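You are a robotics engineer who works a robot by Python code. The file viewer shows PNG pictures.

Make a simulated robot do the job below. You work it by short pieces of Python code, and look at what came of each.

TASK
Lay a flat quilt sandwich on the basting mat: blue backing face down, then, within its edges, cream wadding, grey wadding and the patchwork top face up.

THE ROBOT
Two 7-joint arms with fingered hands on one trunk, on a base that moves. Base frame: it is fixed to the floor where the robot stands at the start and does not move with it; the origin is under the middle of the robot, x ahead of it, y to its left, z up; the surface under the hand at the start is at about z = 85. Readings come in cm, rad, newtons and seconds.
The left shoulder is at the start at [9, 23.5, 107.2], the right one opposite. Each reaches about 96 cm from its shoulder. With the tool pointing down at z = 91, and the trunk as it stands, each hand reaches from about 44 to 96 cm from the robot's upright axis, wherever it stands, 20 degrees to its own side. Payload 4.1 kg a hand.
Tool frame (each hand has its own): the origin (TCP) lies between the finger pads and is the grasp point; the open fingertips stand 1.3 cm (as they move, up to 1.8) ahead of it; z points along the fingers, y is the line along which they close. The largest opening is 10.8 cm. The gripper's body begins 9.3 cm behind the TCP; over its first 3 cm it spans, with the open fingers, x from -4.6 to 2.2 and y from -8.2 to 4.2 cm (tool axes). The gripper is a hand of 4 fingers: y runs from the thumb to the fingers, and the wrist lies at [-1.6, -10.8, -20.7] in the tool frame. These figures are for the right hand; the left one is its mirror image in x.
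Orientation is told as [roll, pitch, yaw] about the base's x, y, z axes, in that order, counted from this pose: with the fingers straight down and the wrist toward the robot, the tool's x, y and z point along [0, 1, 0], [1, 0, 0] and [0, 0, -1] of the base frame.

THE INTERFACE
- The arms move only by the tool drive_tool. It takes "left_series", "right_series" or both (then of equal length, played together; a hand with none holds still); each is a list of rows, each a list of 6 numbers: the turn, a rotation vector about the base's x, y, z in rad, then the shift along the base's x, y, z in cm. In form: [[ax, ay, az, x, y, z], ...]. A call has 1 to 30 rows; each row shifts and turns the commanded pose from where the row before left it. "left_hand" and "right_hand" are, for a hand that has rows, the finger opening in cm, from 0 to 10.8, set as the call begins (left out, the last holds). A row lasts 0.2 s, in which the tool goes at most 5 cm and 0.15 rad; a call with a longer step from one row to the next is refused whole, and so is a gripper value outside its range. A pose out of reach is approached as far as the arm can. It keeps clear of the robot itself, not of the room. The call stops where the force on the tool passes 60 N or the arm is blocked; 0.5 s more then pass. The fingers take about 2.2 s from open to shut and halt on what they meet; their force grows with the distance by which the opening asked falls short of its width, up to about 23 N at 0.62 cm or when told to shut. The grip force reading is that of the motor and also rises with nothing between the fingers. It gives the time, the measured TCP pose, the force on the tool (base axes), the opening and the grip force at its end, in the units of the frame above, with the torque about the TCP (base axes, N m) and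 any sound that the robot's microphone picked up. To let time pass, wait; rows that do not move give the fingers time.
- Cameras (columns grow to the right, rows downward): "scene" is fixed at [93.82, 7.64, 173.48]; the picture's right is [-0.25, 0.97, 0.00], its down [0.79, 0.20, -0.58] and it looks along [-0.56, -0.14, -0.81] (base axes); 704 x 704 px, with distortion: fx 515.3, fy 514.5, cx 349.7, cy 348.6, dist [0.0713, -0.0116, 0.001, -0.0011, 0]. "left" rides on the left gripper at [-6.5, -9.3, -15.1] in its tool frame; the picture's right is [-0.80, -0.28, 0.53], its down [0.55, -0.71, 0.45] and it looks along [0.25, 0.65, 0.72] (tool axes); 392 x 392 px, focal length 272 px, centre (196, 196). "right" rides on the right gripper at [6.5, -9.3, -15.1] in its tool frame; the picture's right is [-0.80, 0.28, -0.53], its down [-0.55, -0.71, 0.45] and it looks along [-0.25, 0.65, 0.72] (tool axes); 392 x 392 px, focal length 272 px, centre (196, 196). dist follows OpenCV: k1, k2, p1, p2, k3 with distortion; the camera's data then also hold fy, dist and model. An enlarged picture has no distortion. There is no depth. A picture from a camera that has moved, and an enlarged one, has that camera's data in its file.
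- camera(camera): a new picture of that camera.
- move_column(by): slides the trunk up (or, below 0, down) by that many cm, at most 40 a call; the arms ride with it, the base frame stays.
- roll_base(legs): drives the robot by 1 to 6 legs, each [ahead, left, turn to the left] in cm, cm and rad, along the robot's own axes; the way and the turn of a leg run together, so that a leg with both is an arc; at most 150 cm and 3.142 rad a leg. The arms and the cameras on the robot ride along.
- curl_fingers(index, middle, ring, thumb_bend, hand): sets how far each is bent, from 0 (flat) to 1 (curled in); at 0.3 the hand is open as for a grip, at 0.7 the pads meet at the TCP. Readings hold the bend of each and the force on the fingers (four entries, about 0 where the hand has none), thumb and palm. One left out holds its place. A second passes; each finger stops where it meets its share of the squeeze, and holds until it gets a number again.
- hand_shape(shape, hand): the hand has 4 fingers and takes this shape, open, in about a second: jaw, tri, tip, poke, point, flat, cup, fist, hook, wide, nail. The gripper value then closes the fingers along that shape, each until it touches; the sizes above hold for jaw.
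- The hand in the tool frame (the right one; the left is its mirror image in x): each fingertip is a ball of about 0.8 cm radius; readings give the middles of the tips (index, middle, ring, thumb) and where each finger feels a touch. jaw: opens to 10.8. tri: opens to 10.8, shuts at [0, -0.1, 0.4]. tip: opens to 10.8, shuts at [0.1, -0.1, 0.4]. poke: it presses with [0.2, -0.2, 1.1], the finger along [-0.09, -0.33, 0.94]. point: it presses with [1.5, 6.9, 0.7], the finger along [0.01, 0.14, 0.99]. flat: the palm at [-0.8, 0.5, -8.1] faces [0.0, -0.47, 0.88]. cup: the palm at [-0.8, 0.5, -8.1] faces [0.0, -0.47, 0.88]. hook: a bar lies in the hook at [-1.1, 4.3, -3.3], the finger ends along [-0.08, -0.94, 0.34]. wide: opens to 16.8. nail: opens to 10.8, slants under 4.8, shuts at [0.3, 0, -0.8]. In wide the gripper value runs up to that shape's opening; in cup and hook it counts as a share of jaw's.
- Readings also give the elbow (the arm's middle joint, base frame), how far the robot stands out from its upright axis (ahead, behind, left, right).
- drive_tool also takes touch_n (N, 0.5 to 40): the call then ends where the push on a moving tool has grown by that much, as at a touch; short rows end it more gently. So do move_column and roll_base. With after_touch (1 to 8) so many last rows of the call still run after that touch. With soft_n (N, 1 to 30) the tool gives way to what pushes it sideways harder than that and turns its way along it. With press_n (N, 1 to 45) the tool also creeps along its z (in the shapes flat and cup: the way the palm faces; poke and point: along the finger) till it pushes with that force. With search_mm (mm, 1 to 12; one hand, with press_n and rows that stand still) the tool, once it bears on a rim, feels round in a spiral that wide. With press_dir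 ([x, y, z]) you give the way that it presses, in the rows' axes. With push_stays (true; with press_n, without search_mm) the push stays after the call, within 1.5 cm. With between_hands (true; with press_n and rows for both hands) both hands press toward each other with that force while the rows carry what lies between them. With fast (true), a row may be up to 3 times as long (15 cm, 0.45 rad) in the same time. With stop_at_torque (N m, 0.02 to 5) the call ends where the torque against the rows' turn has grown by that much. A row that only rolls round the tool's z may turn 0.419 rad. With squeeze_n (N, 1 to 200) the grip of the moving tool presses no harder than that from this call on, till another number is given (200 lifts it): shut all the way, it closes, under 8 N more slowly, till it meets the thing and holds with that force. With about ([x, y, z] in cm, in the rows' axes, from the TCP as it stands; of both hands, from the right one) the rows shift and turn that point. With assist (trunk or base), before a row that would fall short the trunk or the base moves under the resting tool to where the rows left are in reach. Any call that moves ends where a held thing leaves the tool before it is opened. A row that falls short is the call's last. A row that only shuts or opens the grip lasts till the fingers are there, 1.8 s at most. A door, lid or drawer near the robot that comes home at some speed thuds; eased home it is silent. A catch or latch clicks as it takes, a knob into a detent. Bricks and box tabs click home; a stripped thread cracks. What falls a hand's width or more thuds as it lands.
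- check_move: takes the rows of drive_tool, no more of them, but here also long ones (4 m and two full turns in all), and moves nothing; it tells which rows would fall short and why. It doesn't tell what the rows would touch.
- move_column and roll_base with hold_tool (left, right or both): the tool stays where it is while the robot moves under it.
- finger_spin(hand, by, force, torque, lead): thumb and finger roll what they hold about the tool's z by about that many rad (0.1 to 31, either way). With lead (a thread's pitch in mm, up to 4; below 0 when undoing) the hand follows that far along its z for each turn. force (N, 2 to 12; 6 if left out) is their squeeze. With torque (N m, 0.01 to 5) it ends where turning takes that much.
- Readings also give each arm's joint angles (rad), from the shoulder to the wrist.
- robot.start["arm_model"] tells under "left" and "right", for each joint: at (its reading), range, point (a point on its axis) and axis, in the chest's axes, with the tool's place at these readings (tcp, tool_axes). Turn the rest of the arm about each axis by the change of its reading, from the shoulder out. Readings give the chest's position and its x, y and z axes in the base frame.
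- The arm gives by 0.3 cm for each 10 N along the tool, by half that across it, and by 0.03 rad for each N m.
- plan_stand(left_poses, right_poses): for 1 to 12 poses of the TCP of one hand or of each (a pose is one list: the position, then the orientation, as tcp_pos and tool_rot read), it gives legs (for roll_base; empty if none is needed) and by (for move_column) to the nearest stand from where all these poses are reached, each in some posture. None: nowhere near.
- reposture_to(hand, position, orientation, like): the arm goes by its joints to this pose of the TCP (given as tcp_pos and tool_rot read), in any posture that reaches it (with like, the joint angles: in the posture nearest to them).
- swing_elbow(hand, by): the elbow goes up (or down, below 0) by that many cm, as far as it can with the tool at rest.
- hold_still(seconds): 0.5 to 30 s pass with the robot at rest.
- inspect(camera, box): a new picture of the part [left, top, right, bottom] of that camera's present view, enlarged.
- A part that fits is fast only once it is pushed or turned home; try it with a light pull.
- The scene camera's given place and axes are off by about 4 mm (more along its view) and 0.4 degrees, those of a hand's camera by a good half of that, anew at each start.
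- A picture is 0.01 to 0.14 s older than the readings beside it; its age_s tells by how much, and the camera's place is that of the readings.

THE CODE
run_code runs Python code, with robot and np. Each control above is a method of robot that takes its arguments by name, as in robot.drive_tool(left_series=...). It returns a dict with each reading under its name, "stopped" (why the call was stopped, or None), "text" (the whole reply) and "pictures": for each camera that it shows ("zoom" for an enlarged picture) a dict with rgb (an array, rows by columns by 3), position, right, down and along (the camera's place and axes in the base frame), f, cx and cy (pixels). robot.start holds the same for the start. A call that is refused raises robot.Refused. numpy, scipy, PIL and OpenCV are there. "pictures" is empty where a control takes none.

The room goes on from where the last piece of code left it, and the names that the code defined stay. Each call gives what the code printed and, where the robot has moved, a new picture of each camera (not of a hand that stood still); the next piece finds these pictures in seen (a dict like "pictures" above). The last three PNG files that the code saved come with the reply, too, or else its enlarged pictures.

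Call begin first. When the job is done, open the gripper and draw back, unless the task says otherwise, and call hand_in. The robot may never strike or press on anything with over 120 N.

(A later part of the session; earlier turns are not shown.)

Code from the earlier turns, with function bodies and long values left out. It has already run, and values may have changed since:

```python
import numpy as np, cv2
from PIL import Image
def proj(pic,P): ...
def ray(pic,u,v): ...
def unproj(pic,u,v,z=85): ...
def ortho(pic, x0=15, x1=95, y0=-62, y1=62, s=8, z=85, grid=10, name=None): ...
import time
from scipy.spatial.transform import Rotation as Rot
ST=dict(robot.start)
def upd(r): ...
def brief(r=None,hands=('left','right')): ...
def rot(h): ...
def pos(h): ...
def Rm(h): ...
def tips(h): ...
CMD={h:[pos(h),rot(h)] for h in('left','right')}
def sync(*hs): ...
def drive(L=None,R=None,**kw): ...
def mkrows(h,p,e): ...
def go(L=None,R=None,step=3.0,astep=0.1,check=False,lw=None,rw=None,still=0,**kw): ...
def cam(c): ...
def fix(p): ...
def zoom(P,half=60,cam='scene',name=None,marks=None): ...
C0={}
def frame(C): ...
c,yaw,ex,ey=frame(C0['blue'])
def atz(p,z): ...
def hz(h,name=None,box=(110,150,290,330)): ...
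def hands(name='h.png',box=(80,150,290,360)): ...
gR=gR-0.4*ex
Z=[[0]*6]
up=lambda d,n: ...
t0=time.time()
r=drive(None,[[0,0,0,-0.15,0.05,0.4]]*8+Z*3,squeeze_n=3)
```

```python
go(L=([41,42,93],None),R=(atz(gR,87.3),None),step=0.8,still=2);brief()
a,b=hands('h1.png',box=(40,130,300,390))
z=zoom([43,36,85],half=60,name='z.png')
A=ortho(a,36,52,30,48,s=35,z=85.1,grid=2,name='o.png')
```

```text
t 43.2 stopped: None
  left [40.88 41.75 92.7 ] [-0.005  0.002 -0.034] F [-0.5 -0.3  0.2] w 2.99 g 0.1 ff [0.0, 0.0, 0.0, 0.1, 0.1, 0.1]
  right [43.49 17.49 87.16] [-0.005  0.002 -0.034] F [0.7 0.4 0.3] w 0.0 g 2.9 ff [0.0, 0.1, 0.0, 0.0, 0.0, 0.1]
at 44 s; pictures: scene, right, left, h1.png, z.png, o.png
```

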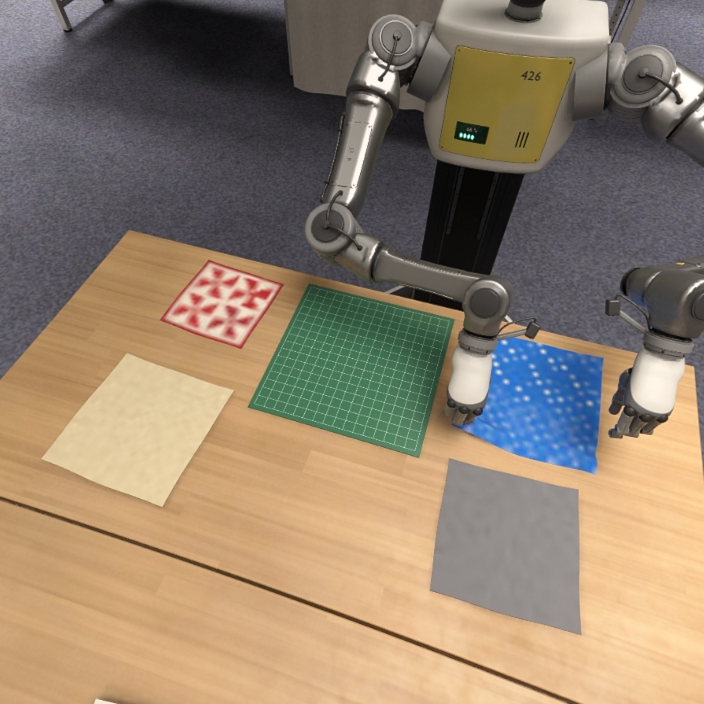

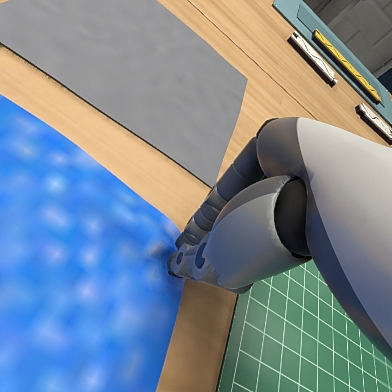

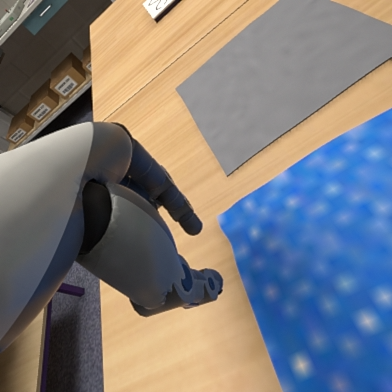

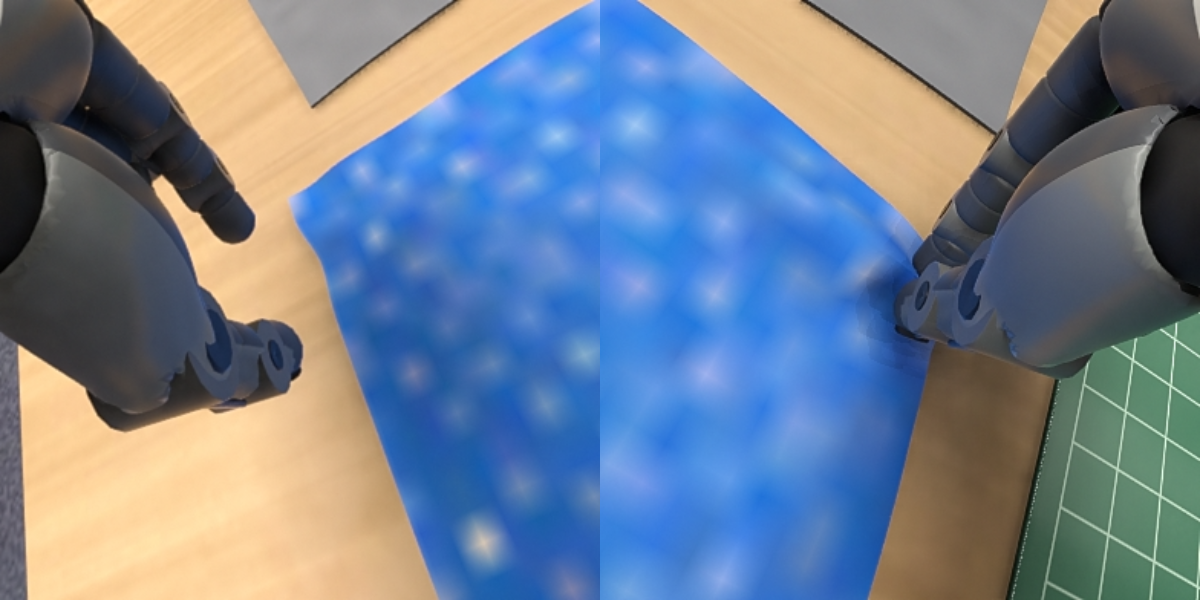

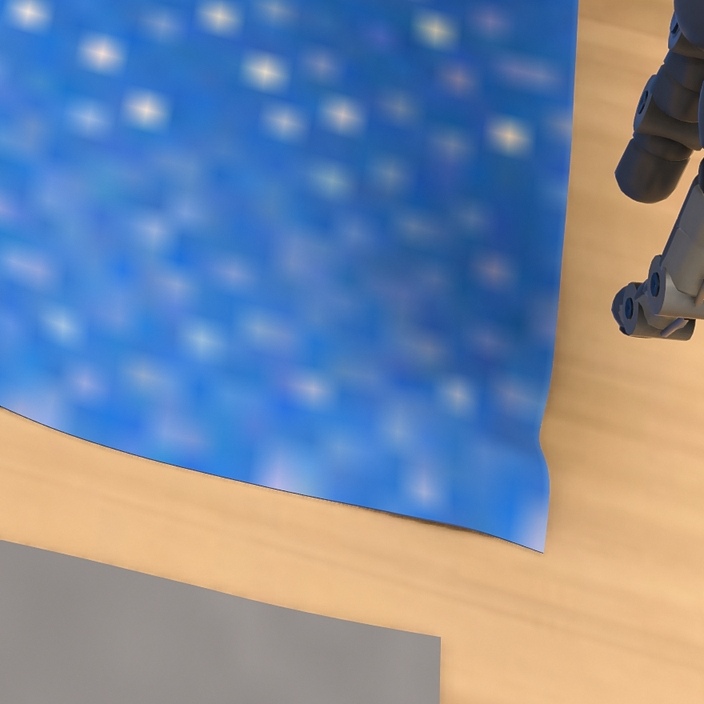

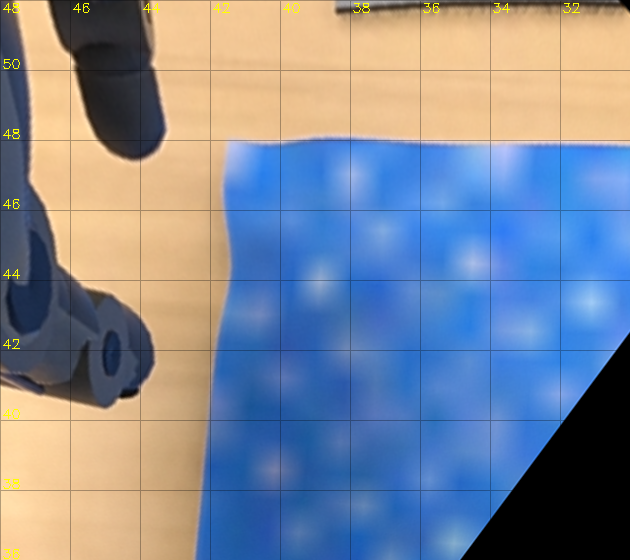

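```python
gL=np.array([44.9,39.5,0])
go(L=(atz(gL,88),[0,0,yaw]),step=1.2)
go(L=(atz(gL,86.7),None),step=0.5,still=2)
r=drive(Z*4,None,press_n=2,squeeze_n=3);brief(hands=['left'])
r=drive(Z*1,None,press_n=2,left_hand=0,squeeze_n=3);brief(hands=['left']);print(ST['left_fingertips'],r.get('left_mean force'))
hands('h1.png')
```

```text
t 50.9 stopped: None
  left [44.71 39.35 86.32] [-0.003  0.001 -0.034] F [0.6 0.2 1.7] w 3.04 g 0.0 ff [0.0, 0.0, 0.0, 0.1, 0.1, 0.1]
t 51.7 stopped: None
  left [44.72 39.31 86.34] [-0.005  0.001 -0.034] F [0.5 0.3 2.6] w 1.79 g 0.2 ff [0.0, 0.1, 0.0, 0.0, 0.1, 0.0]
[[0.0, 1.73, 0.4], [0.9, -0.47, -5.12], [2.73, -0.82, -6.03], [0.03, -1.58, 0.33]] None
at 52 s; pictures: scene, left, h1.png
```

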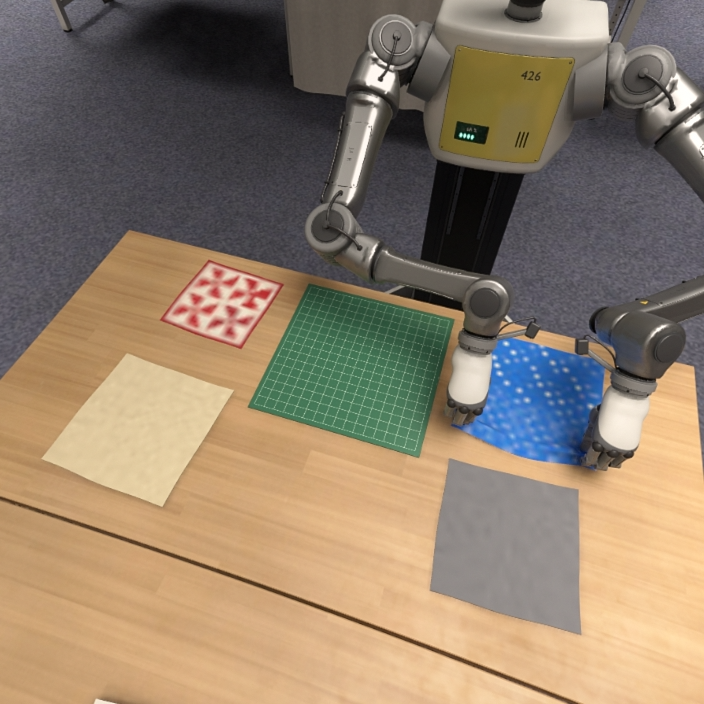

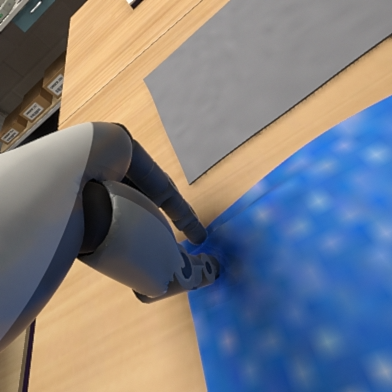

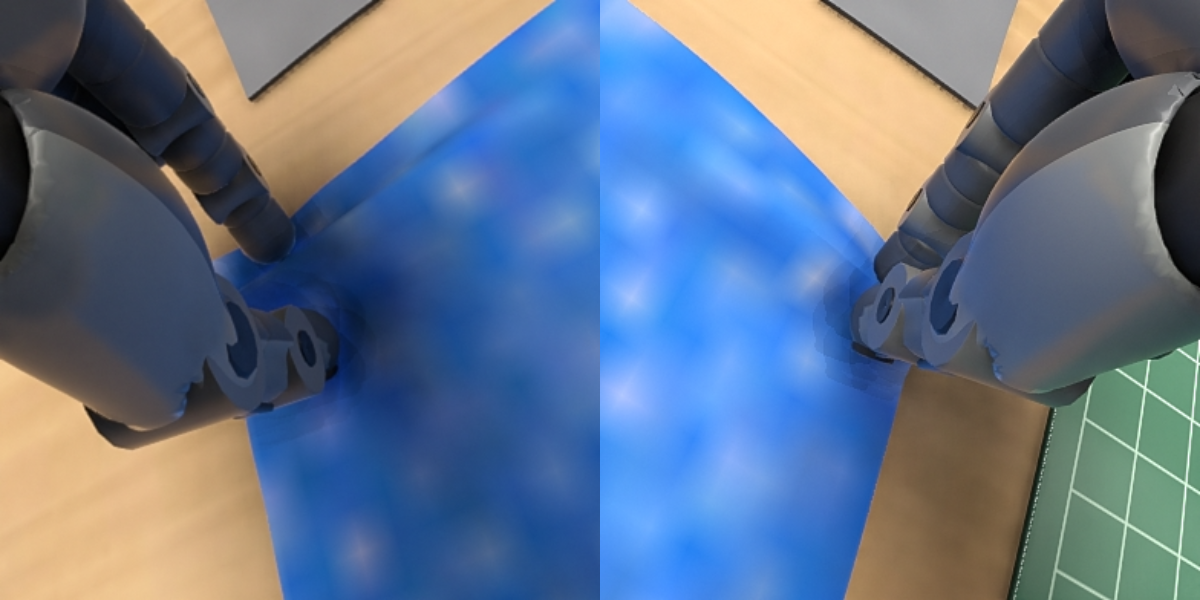

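```python
for i in range(3):
    r=drive(Z*2,None,press_n=2);brief(hands=['left']);print(ST['left_fingertips'],r.get('left_mean force'))
    if r['stopped'] or ST['left_gripper_force']>2: break
hands('h1.png')
```

```text
t 54.4 stopped: None
  left [44.76 39.41 86.57] [-0.005  0.002 -0.034] F [-0.1  0.6  2.7] w 0.01 g 2.6 ff [0.1, 0.1, 0.1, 0.0, 0.1, 0.0]
[[-0.12, 0.79, 0.5], [0.92, -0.49, -5.74], [2.67, -0.66, -6.62], [0.0, -0.92, 0.4]] [0.29, 0.13, 3.06]
at 54 s; pictures: scene, left, h1.png
```

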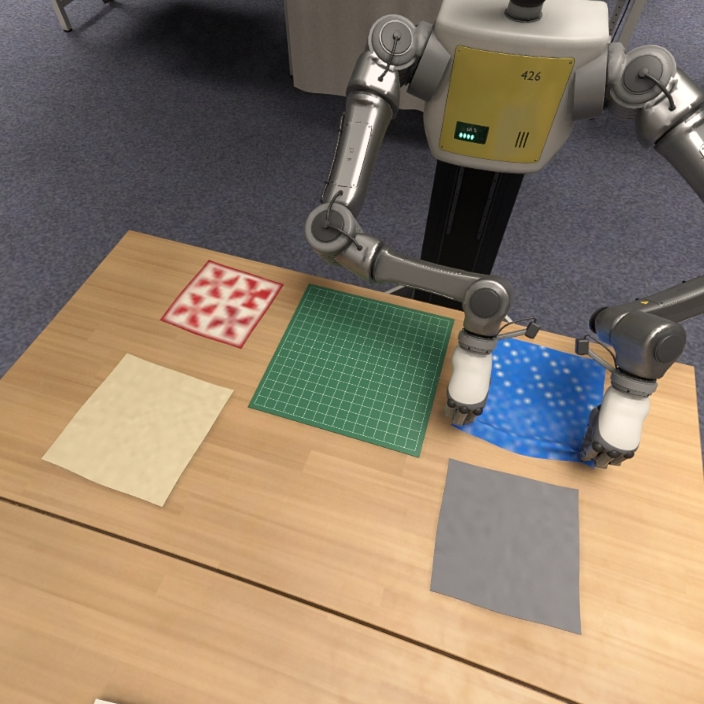

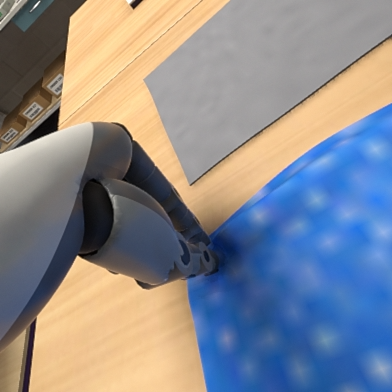

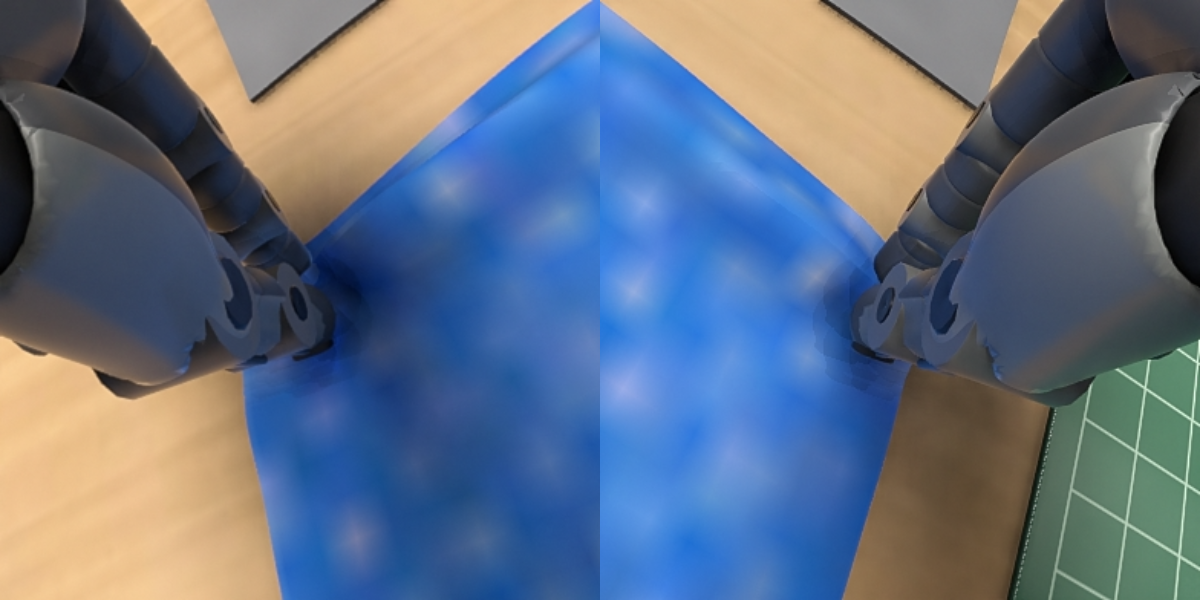

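```python
go(L=([43.5,39.5,90],None),R=([42.6,17.5,90],None),step=0.6,still=1);brief()
hands('h1.png')
z=zoom([40,29,87],half=110,name='z.png')
```

```text
t 56.2 stopped: None
  left [43.34 39.42 89.73] [-0.005  0.002 -0.034] F [-0.2  0.4 -0.1] w 0.01 g 3.1 ff [0.1, 0.0, 0.0, 0.0, 0.0, 0.0]
  right [42.6  17.62 90.01] [-0.005  0.    -0.034] F [ 0.  -1.1  0. ] w 0.0 g 3.3 ff [0.0, 0.0, 0.0, 0.0, 0.1, 0.1]
at 57 s; pictures: scene, right, left, h1.png, z.png
```

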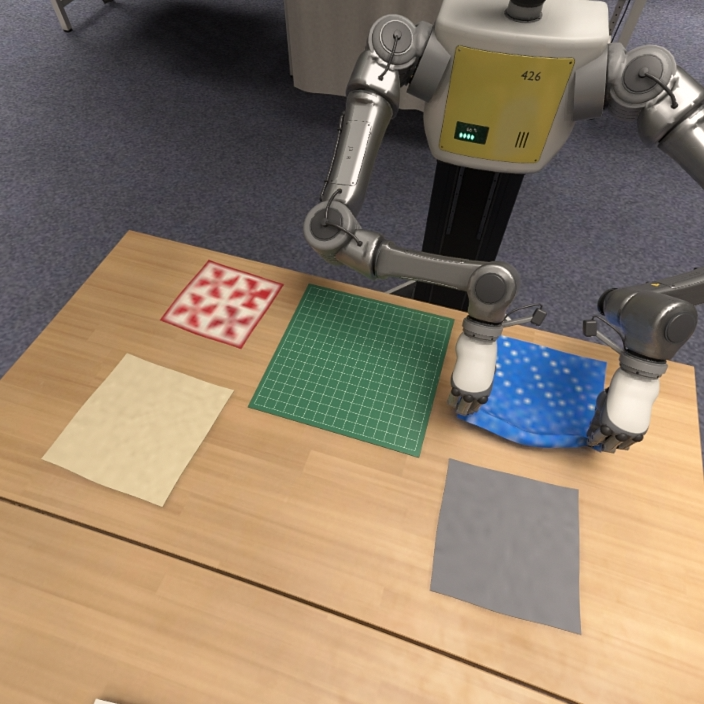

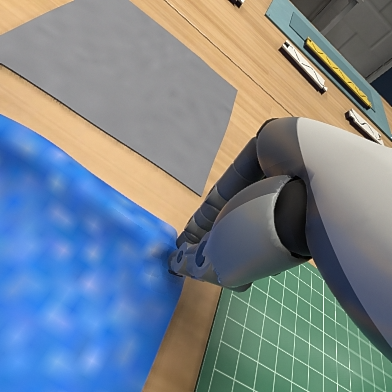

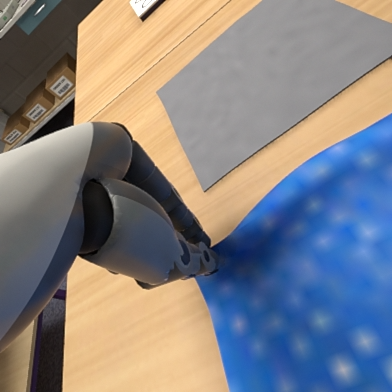

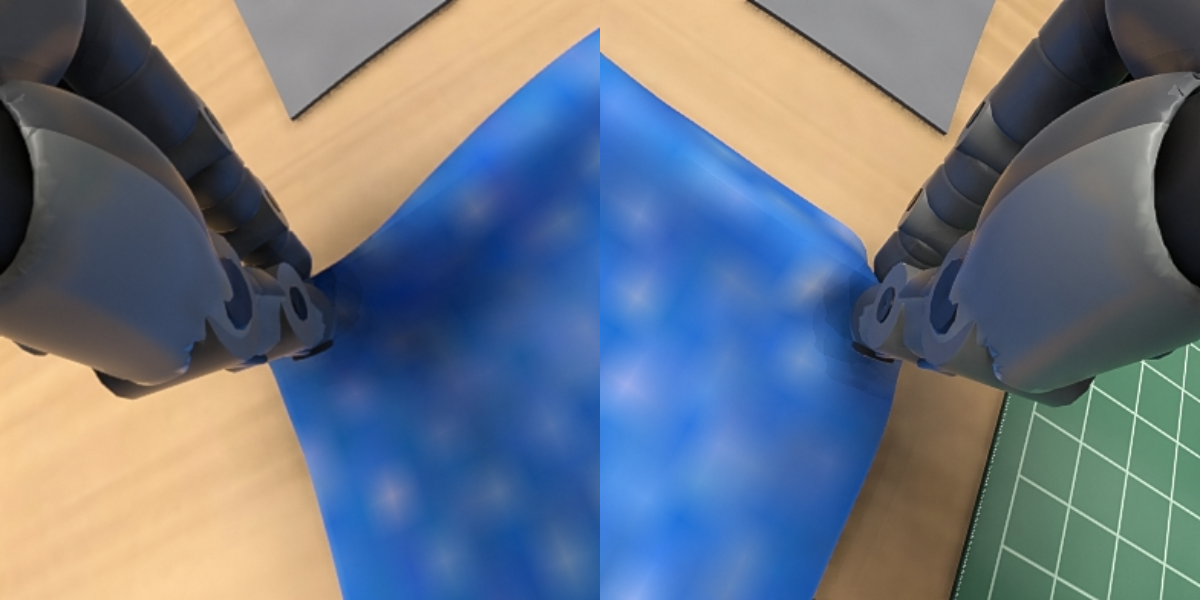

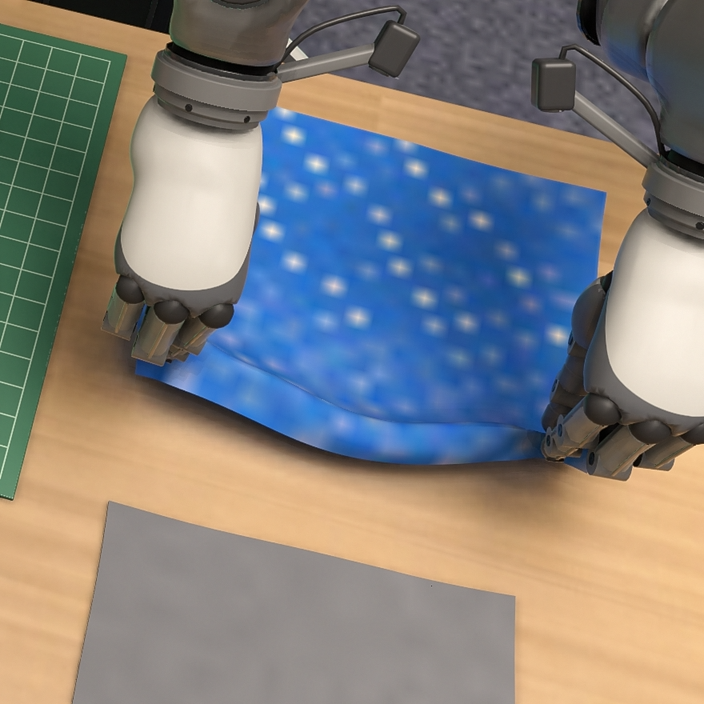

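```python
def pair(c,psi,hw,pitch,roll=0):
    ey=np.array([-np.sin(psi),np.cos(psi),0]);c=np.asarray(c,float)
    return dict(L=(c+hw*ey,[roll,pitch,psi]),R=(c-hw*ey,[-roll,pitch,psi]))
def path_rows(wps):
    cur={h:list(CMD[h]) for h in CMD};rows={'left':[],'right':[]}
    for w in wps:
        for h,k in(('left','L'),('right','R')):
            if k not in w: rows[h].append([0]*6);continue
            p,e=w[k];Rn=Rot.from_euler('xyz',e)
            rows[h].append(list(np.r_[(Rn*cur[h][1].inv()).as_rotvec(),np.asarray(p)-cur[h][0]]));cur[h]=[np.asarray(p,float),Rn]
    return rows
def chk(wps):
    rows=path_rows(wps);return robot.check_move(left_series=rows['left'],right_series=rows['right'])['text']
MC,MY,MX_,MY_=frame(C0['mat']);print(MC,MY)
hw=11.05
print(chk([pair([36,28.5,114],yaw,hw,-0.4),pair([49,-5.8,114],MY,hw,-0.5),pair([24,-4.3,88],MY,hw,-0.7)]))
w=[pair([36,28.5,114],yaw,hw,-0.4),pair([49,-5.8,114],MY,hw,-0.5),pair([24,-4.3,88],MY,hw,-0.7),pair([16,-4.3,90],MY,hw,-0.7)]
print(robot.plan_stand(left_poses=[list(x['L'][0])+list(x['L'][1]) for x in w[1:]],right_poses=[list(x['R'][0])+list(x['R'][1]) for x in w[1:]])['text'])
go(**pair([38,28.6,101],yaw,hw,-0.2),step=1.0);brief()
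if not ST['stopped']:
    go(**pair([36,28.6,114],yaw,hw,-0.4),step=1.0,still=2);brief()
z=zoom([36,29,100],half=150,name='z.png')
```

```text
[35.01530629 -4.90511089 85.2       ] -0.06293207692486984
every row is in reach
left fingertips at the last pose, as now bent (base frame): [[25.5, 6.5, 87.9], [20.8, 7.8, 91.9], [20.1, 9.6, 92.4], [24.3, 6.6, 86.9]]
right fingertips at the last pose, as now bent (base frame): [[24.1, -15.2, 88.0], [19.3, -16.0, 92.3], [18.5, -17.7, 92.7], [22.9, -15.2, 87.1]]
legs: []
by: 0.0
t 61.7 stopped: None
  left [ 38.34  39.57 100.91] [ 0.005 -0.201 -0.04 ] F [-0.4 -1.3 -0.1] w 0.01 g 3.0 ff [0.0, 0.1, 0.1, 0.1, 0.0, 0.0]
  right [ 37.78  17.54 101.  ] [ 0.003 -0.199 -0.034] F [ 0.5 -0.8 -0.1] w 0.0 g 2.8 ff [0.0, 0.0, 0.1, 0.1, 0.1, 0.1]
t 65.4 stopped: None
  left [ 36.42  39.63 113.86] [ 0.011 -0.398 -0.039] F [-0.3  0.2  0.5] w 0.01 g 2.5 ff [0.0, 0.1, 0.0, 0.1, 0.0, 0.0]
  right [ 35.8   17.51 114.22] [ 0.004 -0.401 -0.036] F [ 0.7 -0.2  0.2] w 0.0 g 2.8 ff [0.0, 0.1, 0.0, 0.0, 0.0, 0.0]
at 66 s; pictures: scene, right, left, z.png
```

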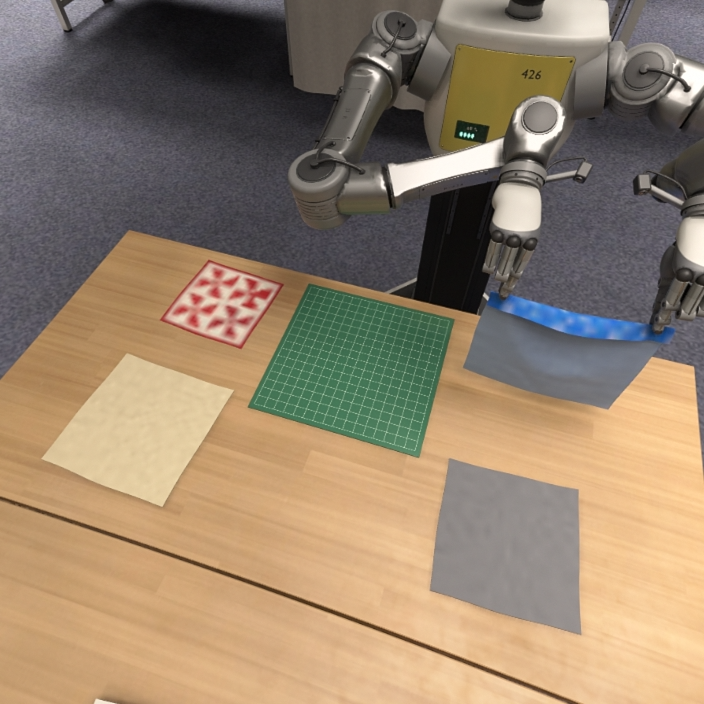

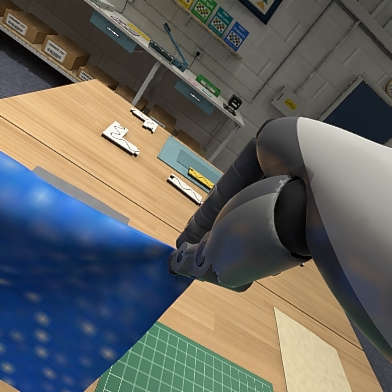

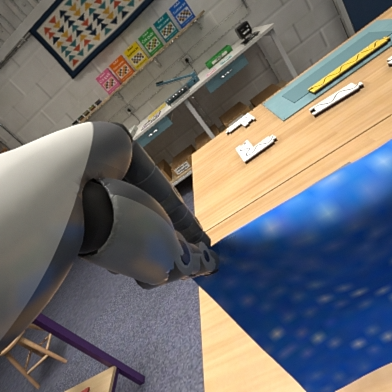

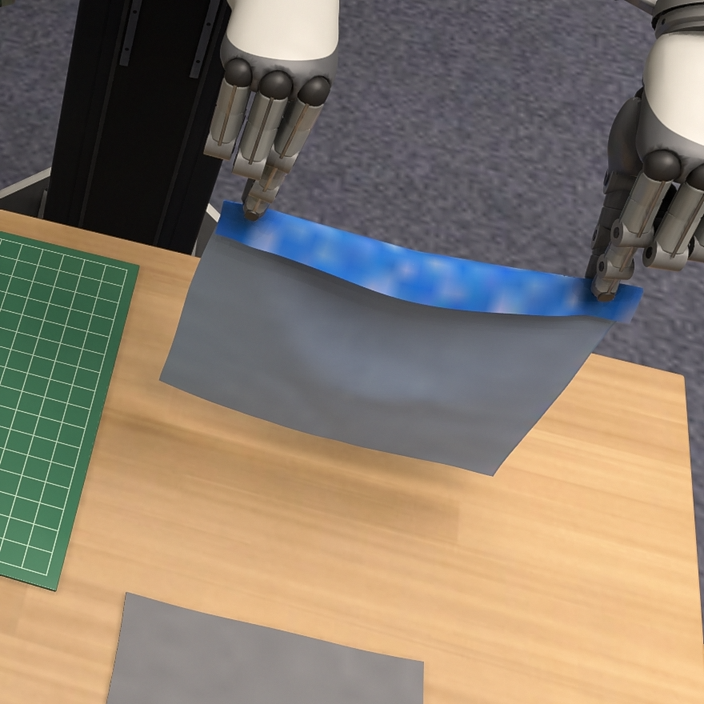

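```python
def M(u,v,z): return atz(MC+u*MX_+v*MY_,z)
go(**pair(M(15.5,0,114),MY,hw,-0.5),step=1.5,still=3);brief()
if not ST['stopped']:
    go(**pair(M(15.5,0,111),MY,hw,-0.5),step=0.7,still=3);brief()
z=zoom(M(12,0,97),half=150,name='z.png')
```

```text
t 75.2 stopped: None
  left [ 51.08   5.08 113.88] [ 0.009 -0.503 -0.068] F [-0.1 -0.6 -0.9] w 0.01 g 2.8 ff [0.1, 0.0, 0.0, 0.1, 0.0, 0.1]
  right [ 49.66 -16.97 114.  ] [ 0.003 -0.496 -0.06 ] F [-0.1  0.3  0.2] w 0.0 g 3.4 ff [0.0, 0.1, 0.1, 0.1, 0.1, 0.0]
t 77.0 stopped: None
  left [ 51.24   4.98 110.87] [ 0.009 -0.501 -0.067] F [0.3 0.5 0.5] w 0.01 g 3.1 ff [0.1, 0.1, 0.1, 0.1, 0.0, 0.0]
  right [ 50.   -17.09 111.04] [ 0.003 -0.496 -0.06 ] F [-0.8 -0.7  0.7] w 0.0 g 3.1 ff [0.0, 0.0, 0.0, 0.1, 0.0, 0.0]
at 77 s; pictures: scene, right, left, z.png
```

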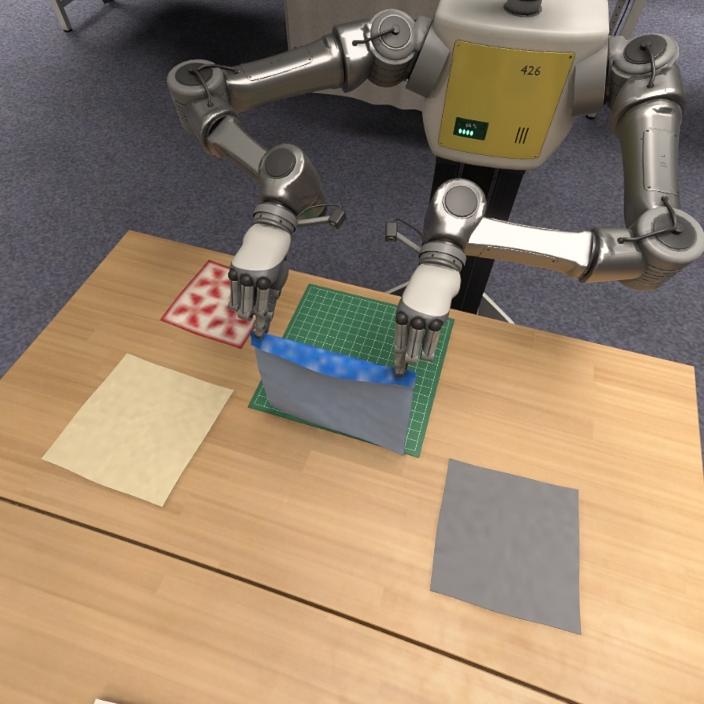

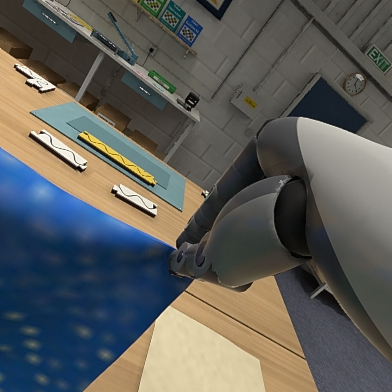

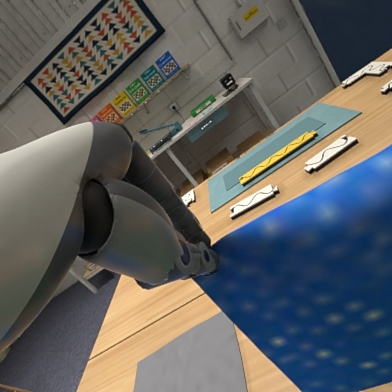

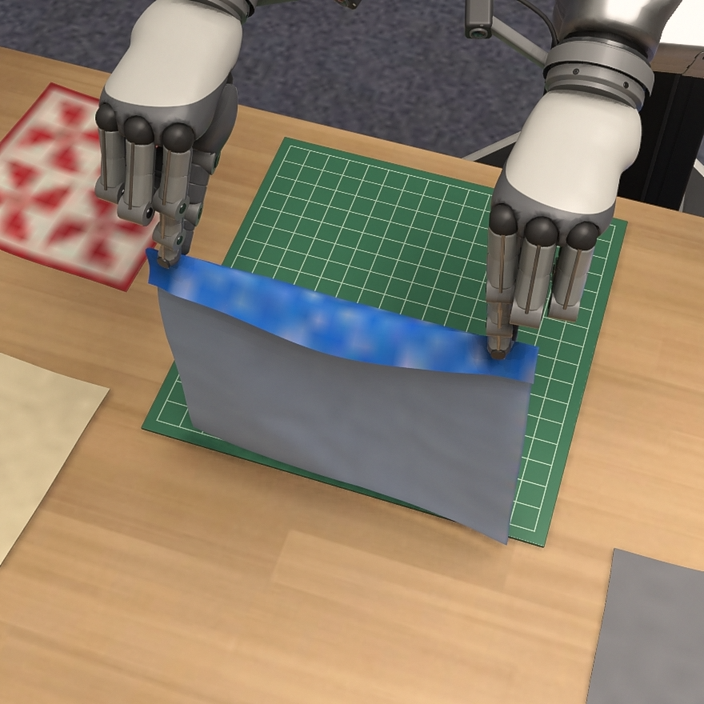

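```python
def run(wps,step=0.8,astep=0.06,still=2,**kw):
    rows=path_rows(wps);L=[];R=[]
    for a,b in zip(rows['left'],rows['right']):
        a=np.array(a);b=np.array(b)
        n=int(np.ceil(max(np.linalg.norm(a[3:])/step,np.linalg.norm(b[3:])/step,np.linalg.norm(a[:3])/astep,np.linalg.norm(b[:3])/astep,1)))
        L+=[a/n]*n;R+=[b/n]*n
    L+=[np.zeros(6)]*still;R+=[np.zeros(6)]*still
    useL=any('L' in w for w in wps);useR=any('R' in w for w in wps)
    for i in range(0,len(L),30):
        r=drive(L[i:i+30] if useL else None,R[i:i+30] if useR else None,**kw)
        if r['stopped']: break
    return r
run([pair(M(15.3,0,109),MY,hw,-0.5),pair(M(12,0,106.3),MY,hw,-0.5),pair(M(6,0,101),MY,hw,-0.55)],step=0.7);brief()
z=zoom(M(8,0,92),half=130,name='z.png')
```

```text
t 85.0 stopped: None
  left [ 41.84   5.75 100.86] [ 0.007 -0.551 -0.066] F [ 0.5 -1.2  0. ] w 0.01 g 3.0 ff [0.0, 0.0, 0.0, 0.0, 0.0, 0.0]
  right [ 40.75 -16.56 101.08] [-0.001 -0.553 -0.06 ] F [ 0.1 -0.7  0.1] w 0.0 g 2.6 ff [0.0, 0.1, 0.0, 0.0, 0.1, 0.0]
at 85 s; pictures: scene, right, left, z.png
```

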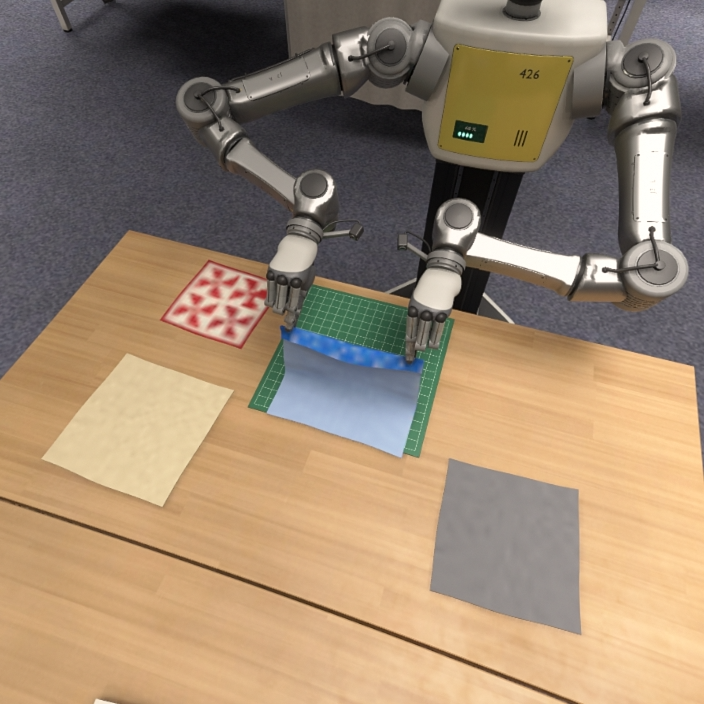

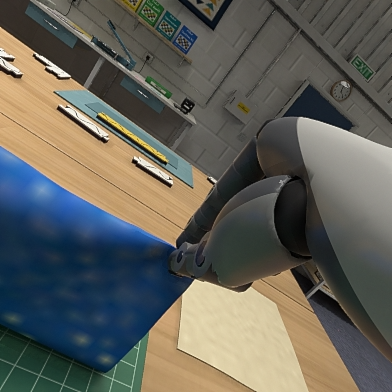

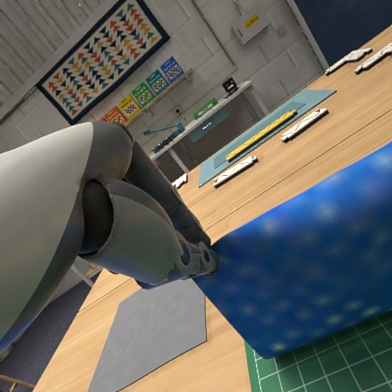

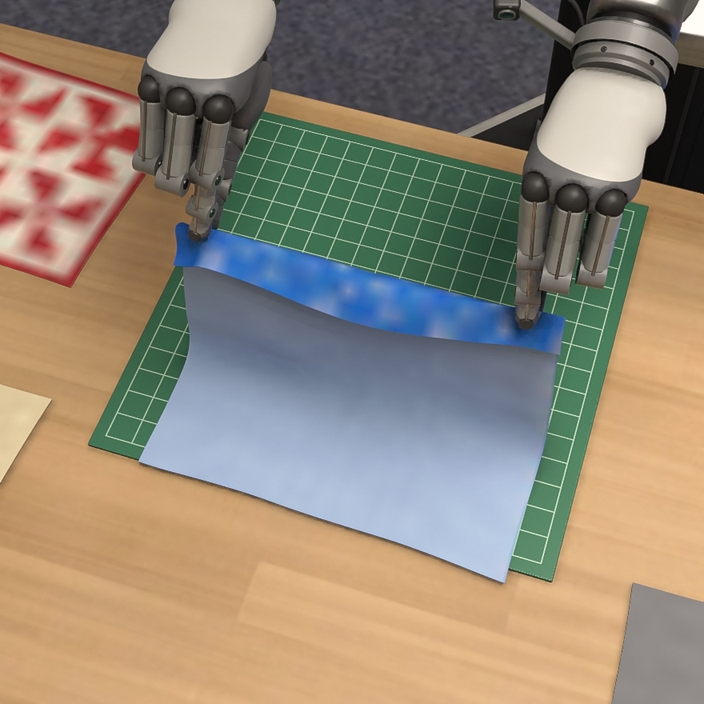

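```python
def uv(P):
    d=np.asarray(P)-MC;return np.array([d@MX_,d@MY_])
def mortho(pic,z=85.3,s=20,half=20,name='m.png',box=None,grid=True):
    n=int(2*half*s);a=half-(np.arange(n)+.5)/s
    U,V=np.meshgrid(a,a,indexing='ij')
    P=MC+U[...,None]*MX_+V[...,None]*MY_;P[...,2]=z
    q=proj(pic,P).astype(np.float32)
    im=cv2.remap(pic['rgb'],q[...,0],q[...,1],cv2.INTER_CUBIC);raw=im.copy()
    if grid:
        for k in range(-int(half),int(half)+1):
            p=int((half-k)*s);l=10 if k%5==0 else 5
            for e0,e1 in((0,l),(n-l,n)):
                cv2.line(im,(p,e0),(p,e1),(0,0,0),1);cv2.line(im,(e0,p),(e1,p),(0,0,0),1)
            if k%5==0: cv2.putText(im,str(k),(p-8,24),0,.45,(0,0,0),1);cv2.putText(im,str(k),(12,p+4),0,.45,(0,0,0),1)
    if box is not None:
        u0,u1,v0,v1=box;cv2.rectangle(im,(int((half-v1)*s),int((half-u1)*s)),(int((half-v0)*s),int((half-u0)*s)),(255,0,255),1)
    if name: Image.fromarray(im).save(name)
    return raw
def matshot(): return fix(robot.inspect(camera='scene',box=[228,255,478,505])['pictures']['zoom'])
run([pair(M(-2,0,95),MY,hw,-0.62),pair(M(-7,0,92),MY,hw,-0.7)],step=0.7);brief()
z=matshot();Image.fromarray(z['rgb']).save('z.png');mortho(z,box=(-13.4,13.4,-13.4,13.4));print(ST['left_elbow'],ST['right_elbow'])
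```

```text
t 93.4 stopped: None
  left [28.78  6.34 91.9 ] [ 0.013 -0.701 -0.072] F [ 0.3 -0.1  0.1] w 0.01 g 2.8 ff [0.1, 0.0, 0.1, 0.0, 0.1, 0.0]
  right [ 27.53 -15.62  92.13] [-0.005 -0.7   -0.058] F [-0.5  0.5 -0.1] w 0.0 g 3.2 ff [0.0, 0.1, 0.0, 0.0, 0.0, 0.0]
[14.03, 41.9, 98.39] [-7.24, -46.12, 106.61]
at 94 s; pictures: scene, right, left, z.png, m.png
```

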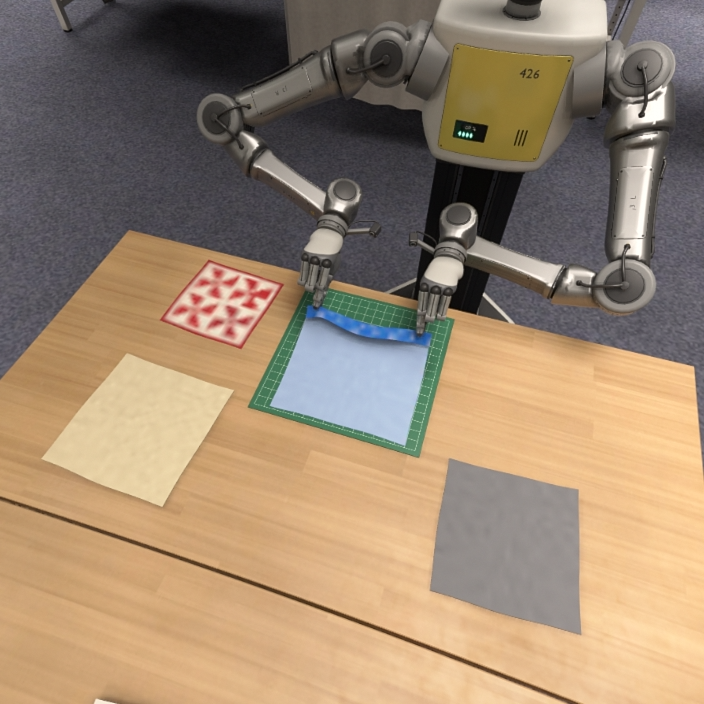

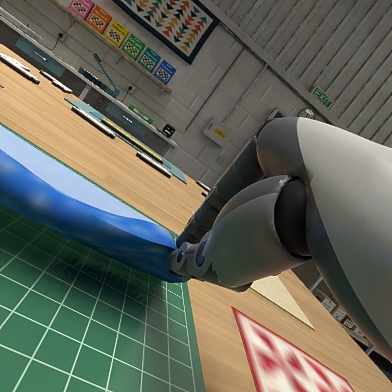

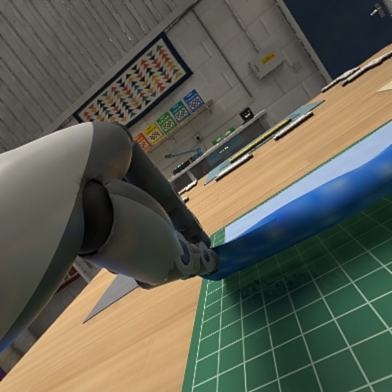

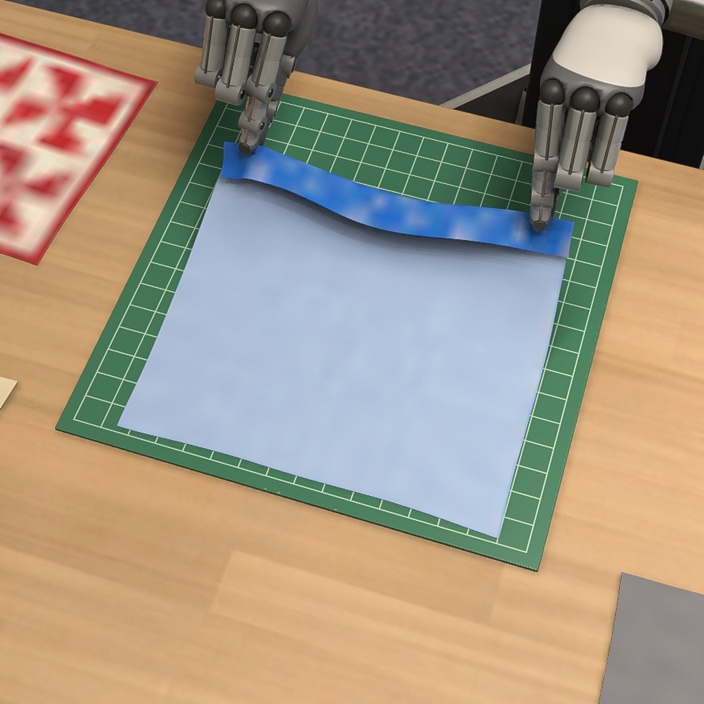

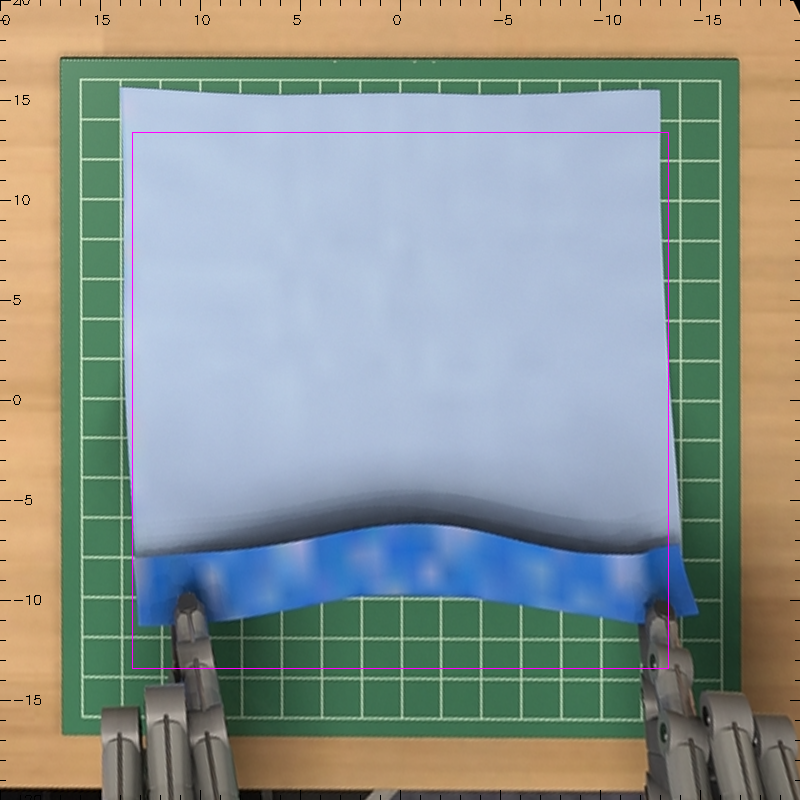

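```python
w=[pair(M(-9,-0.2,92),MY,11.2,-1.0)]
print(chk(w))
r=upd(robot.swing_elbow(hand='left',by=6));print(ST['left_elbow'],r['stopped'])
run(w,step=0.4,astep=0.04);brief();print(ST['left_elbow'],ST['right_elbow'],ST['left_joint angles'],ST['right_joint angles'])
z=matshot();Image.fromarray(z['rgb']).save('z.png');mortho(z,box=(-13.4,13.4,-13.4,13.4))
```

```text
every row is in reach
left fingertips at the last pose, as now bent (base frame): [[27.7, 6.2, 92.2], [21.9, 7.6, 94.6], [21.1, 9.4, 94.8], [26.7, 6.3, 90.9]]
right fingertips at the last pose, as now bent (base frame): [[26.3, -15.9, 92.3], [20.5, -16.6, 95.0], [19.6, -18.3, 95.1], [25.5, -15.9, 91.1]]
[18.13, 41.04, 104.35] None
t 99.7 stopped: None
  left [26.92  6.61 91.92] [ 0.011 -1.004 -0.069] F [-0.1 -0.1 -0.2] w 0.01 g 3.0 ff [0.1, 0.1, 0.0, 0.1, 0.0, 0.1]
  right [ 25.53 -16.07  92.21] [-0.007 -1.001 -0.059] F [-0.3  1.   0.1] w 0.0 g 3.3 ff [0.1, 0.1, 0.0, 0.0, 0.0, 0.0]
[13.38, 41.6, 97.04] [-10.16, -45.58, 103.75] [0.881, 0.33, -1.763, 1.913, -0.834, -1.885, 1.773] [0.216, 1.166, -1.197, 2.203, -1.164, -1.332, 2.004]
at 100 s; pictures: scene, right, left, z.png, m.png
```

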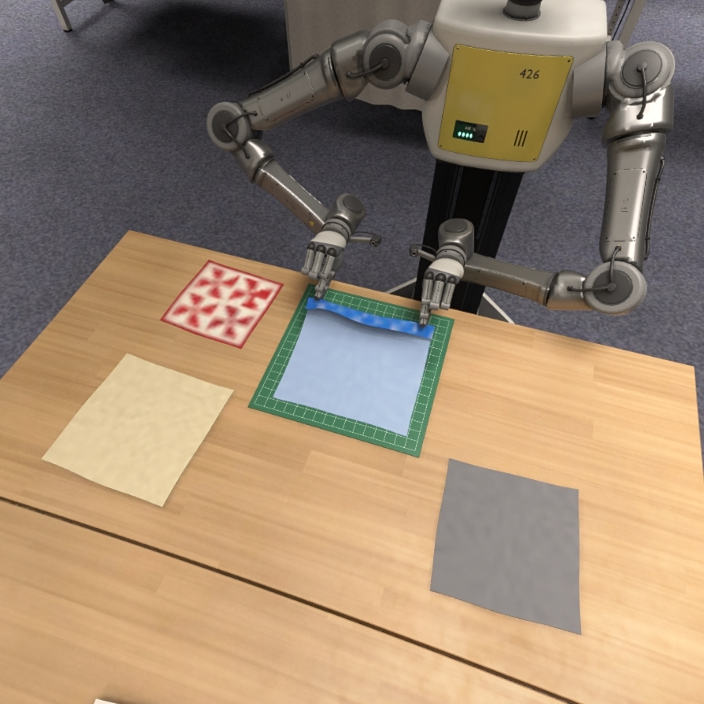

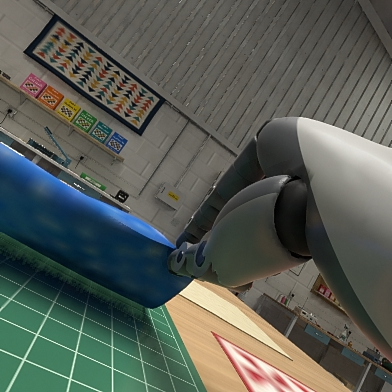

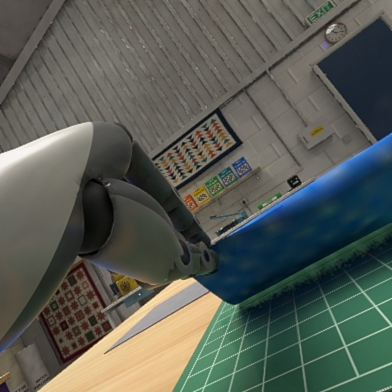

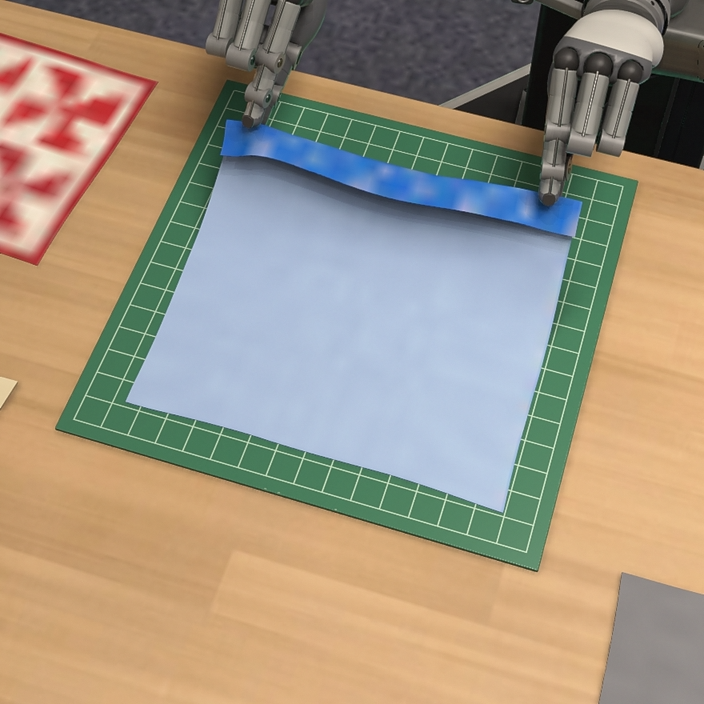

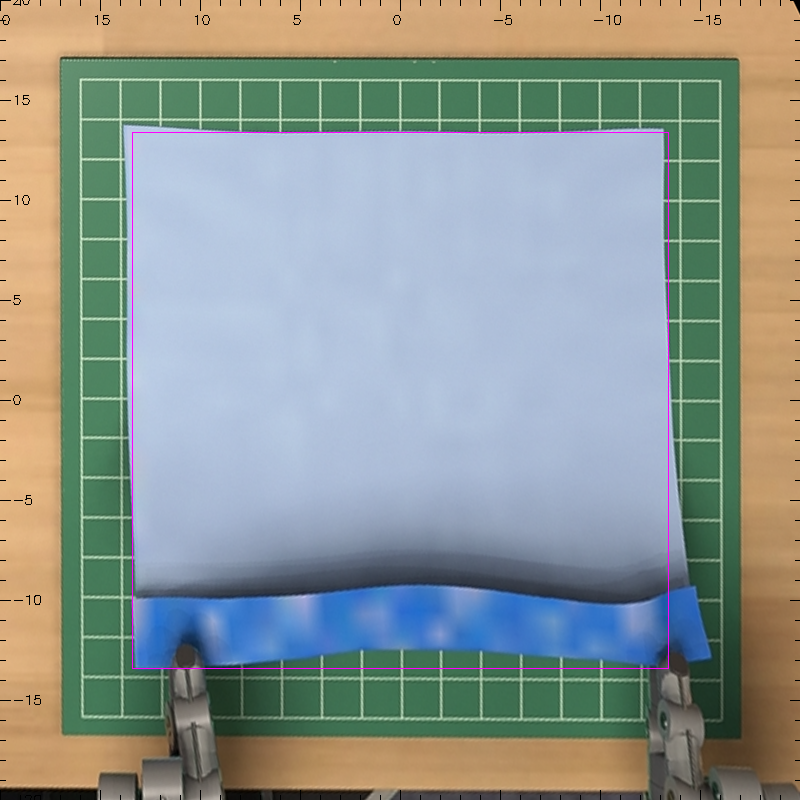

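```python
d=-MX_
rows=[np.zeros(6)]*1+[np.r_[0,0,0,d*0.5]]*2+[np.r_[0,0,0,d*1.0+[0,0,0.3]]]*5
r=drive(rows,rows,left_hand=3,right_hand=3);brief()
z=matshot();Image.fromarray(z['rgb']).save('z.png');mortho(z,box=(-13.4,13.4,-13.4,13.4))
```

```text
t 106.1 stopped: None
  left [20.82  6.62 93.36] [ 0.011 -1.004 -0.069] F [-0.2 -0.2 -0.6] w 3.08 g 0.1 ff [0.0, 0.1, 0.0, 0.0, 0.1, 0.0]
  right [ 19.48 -15.49  93.51] [-0.007 -1.001 -0.059] F [-0.3 -0.8  0.1] w 2.83 g 0.1 ff [0.0, 0.0, 0.0, 0.1, 0.0, 0.0]
at 106 s; pictures: scene, right, left, z.png, m.png
```

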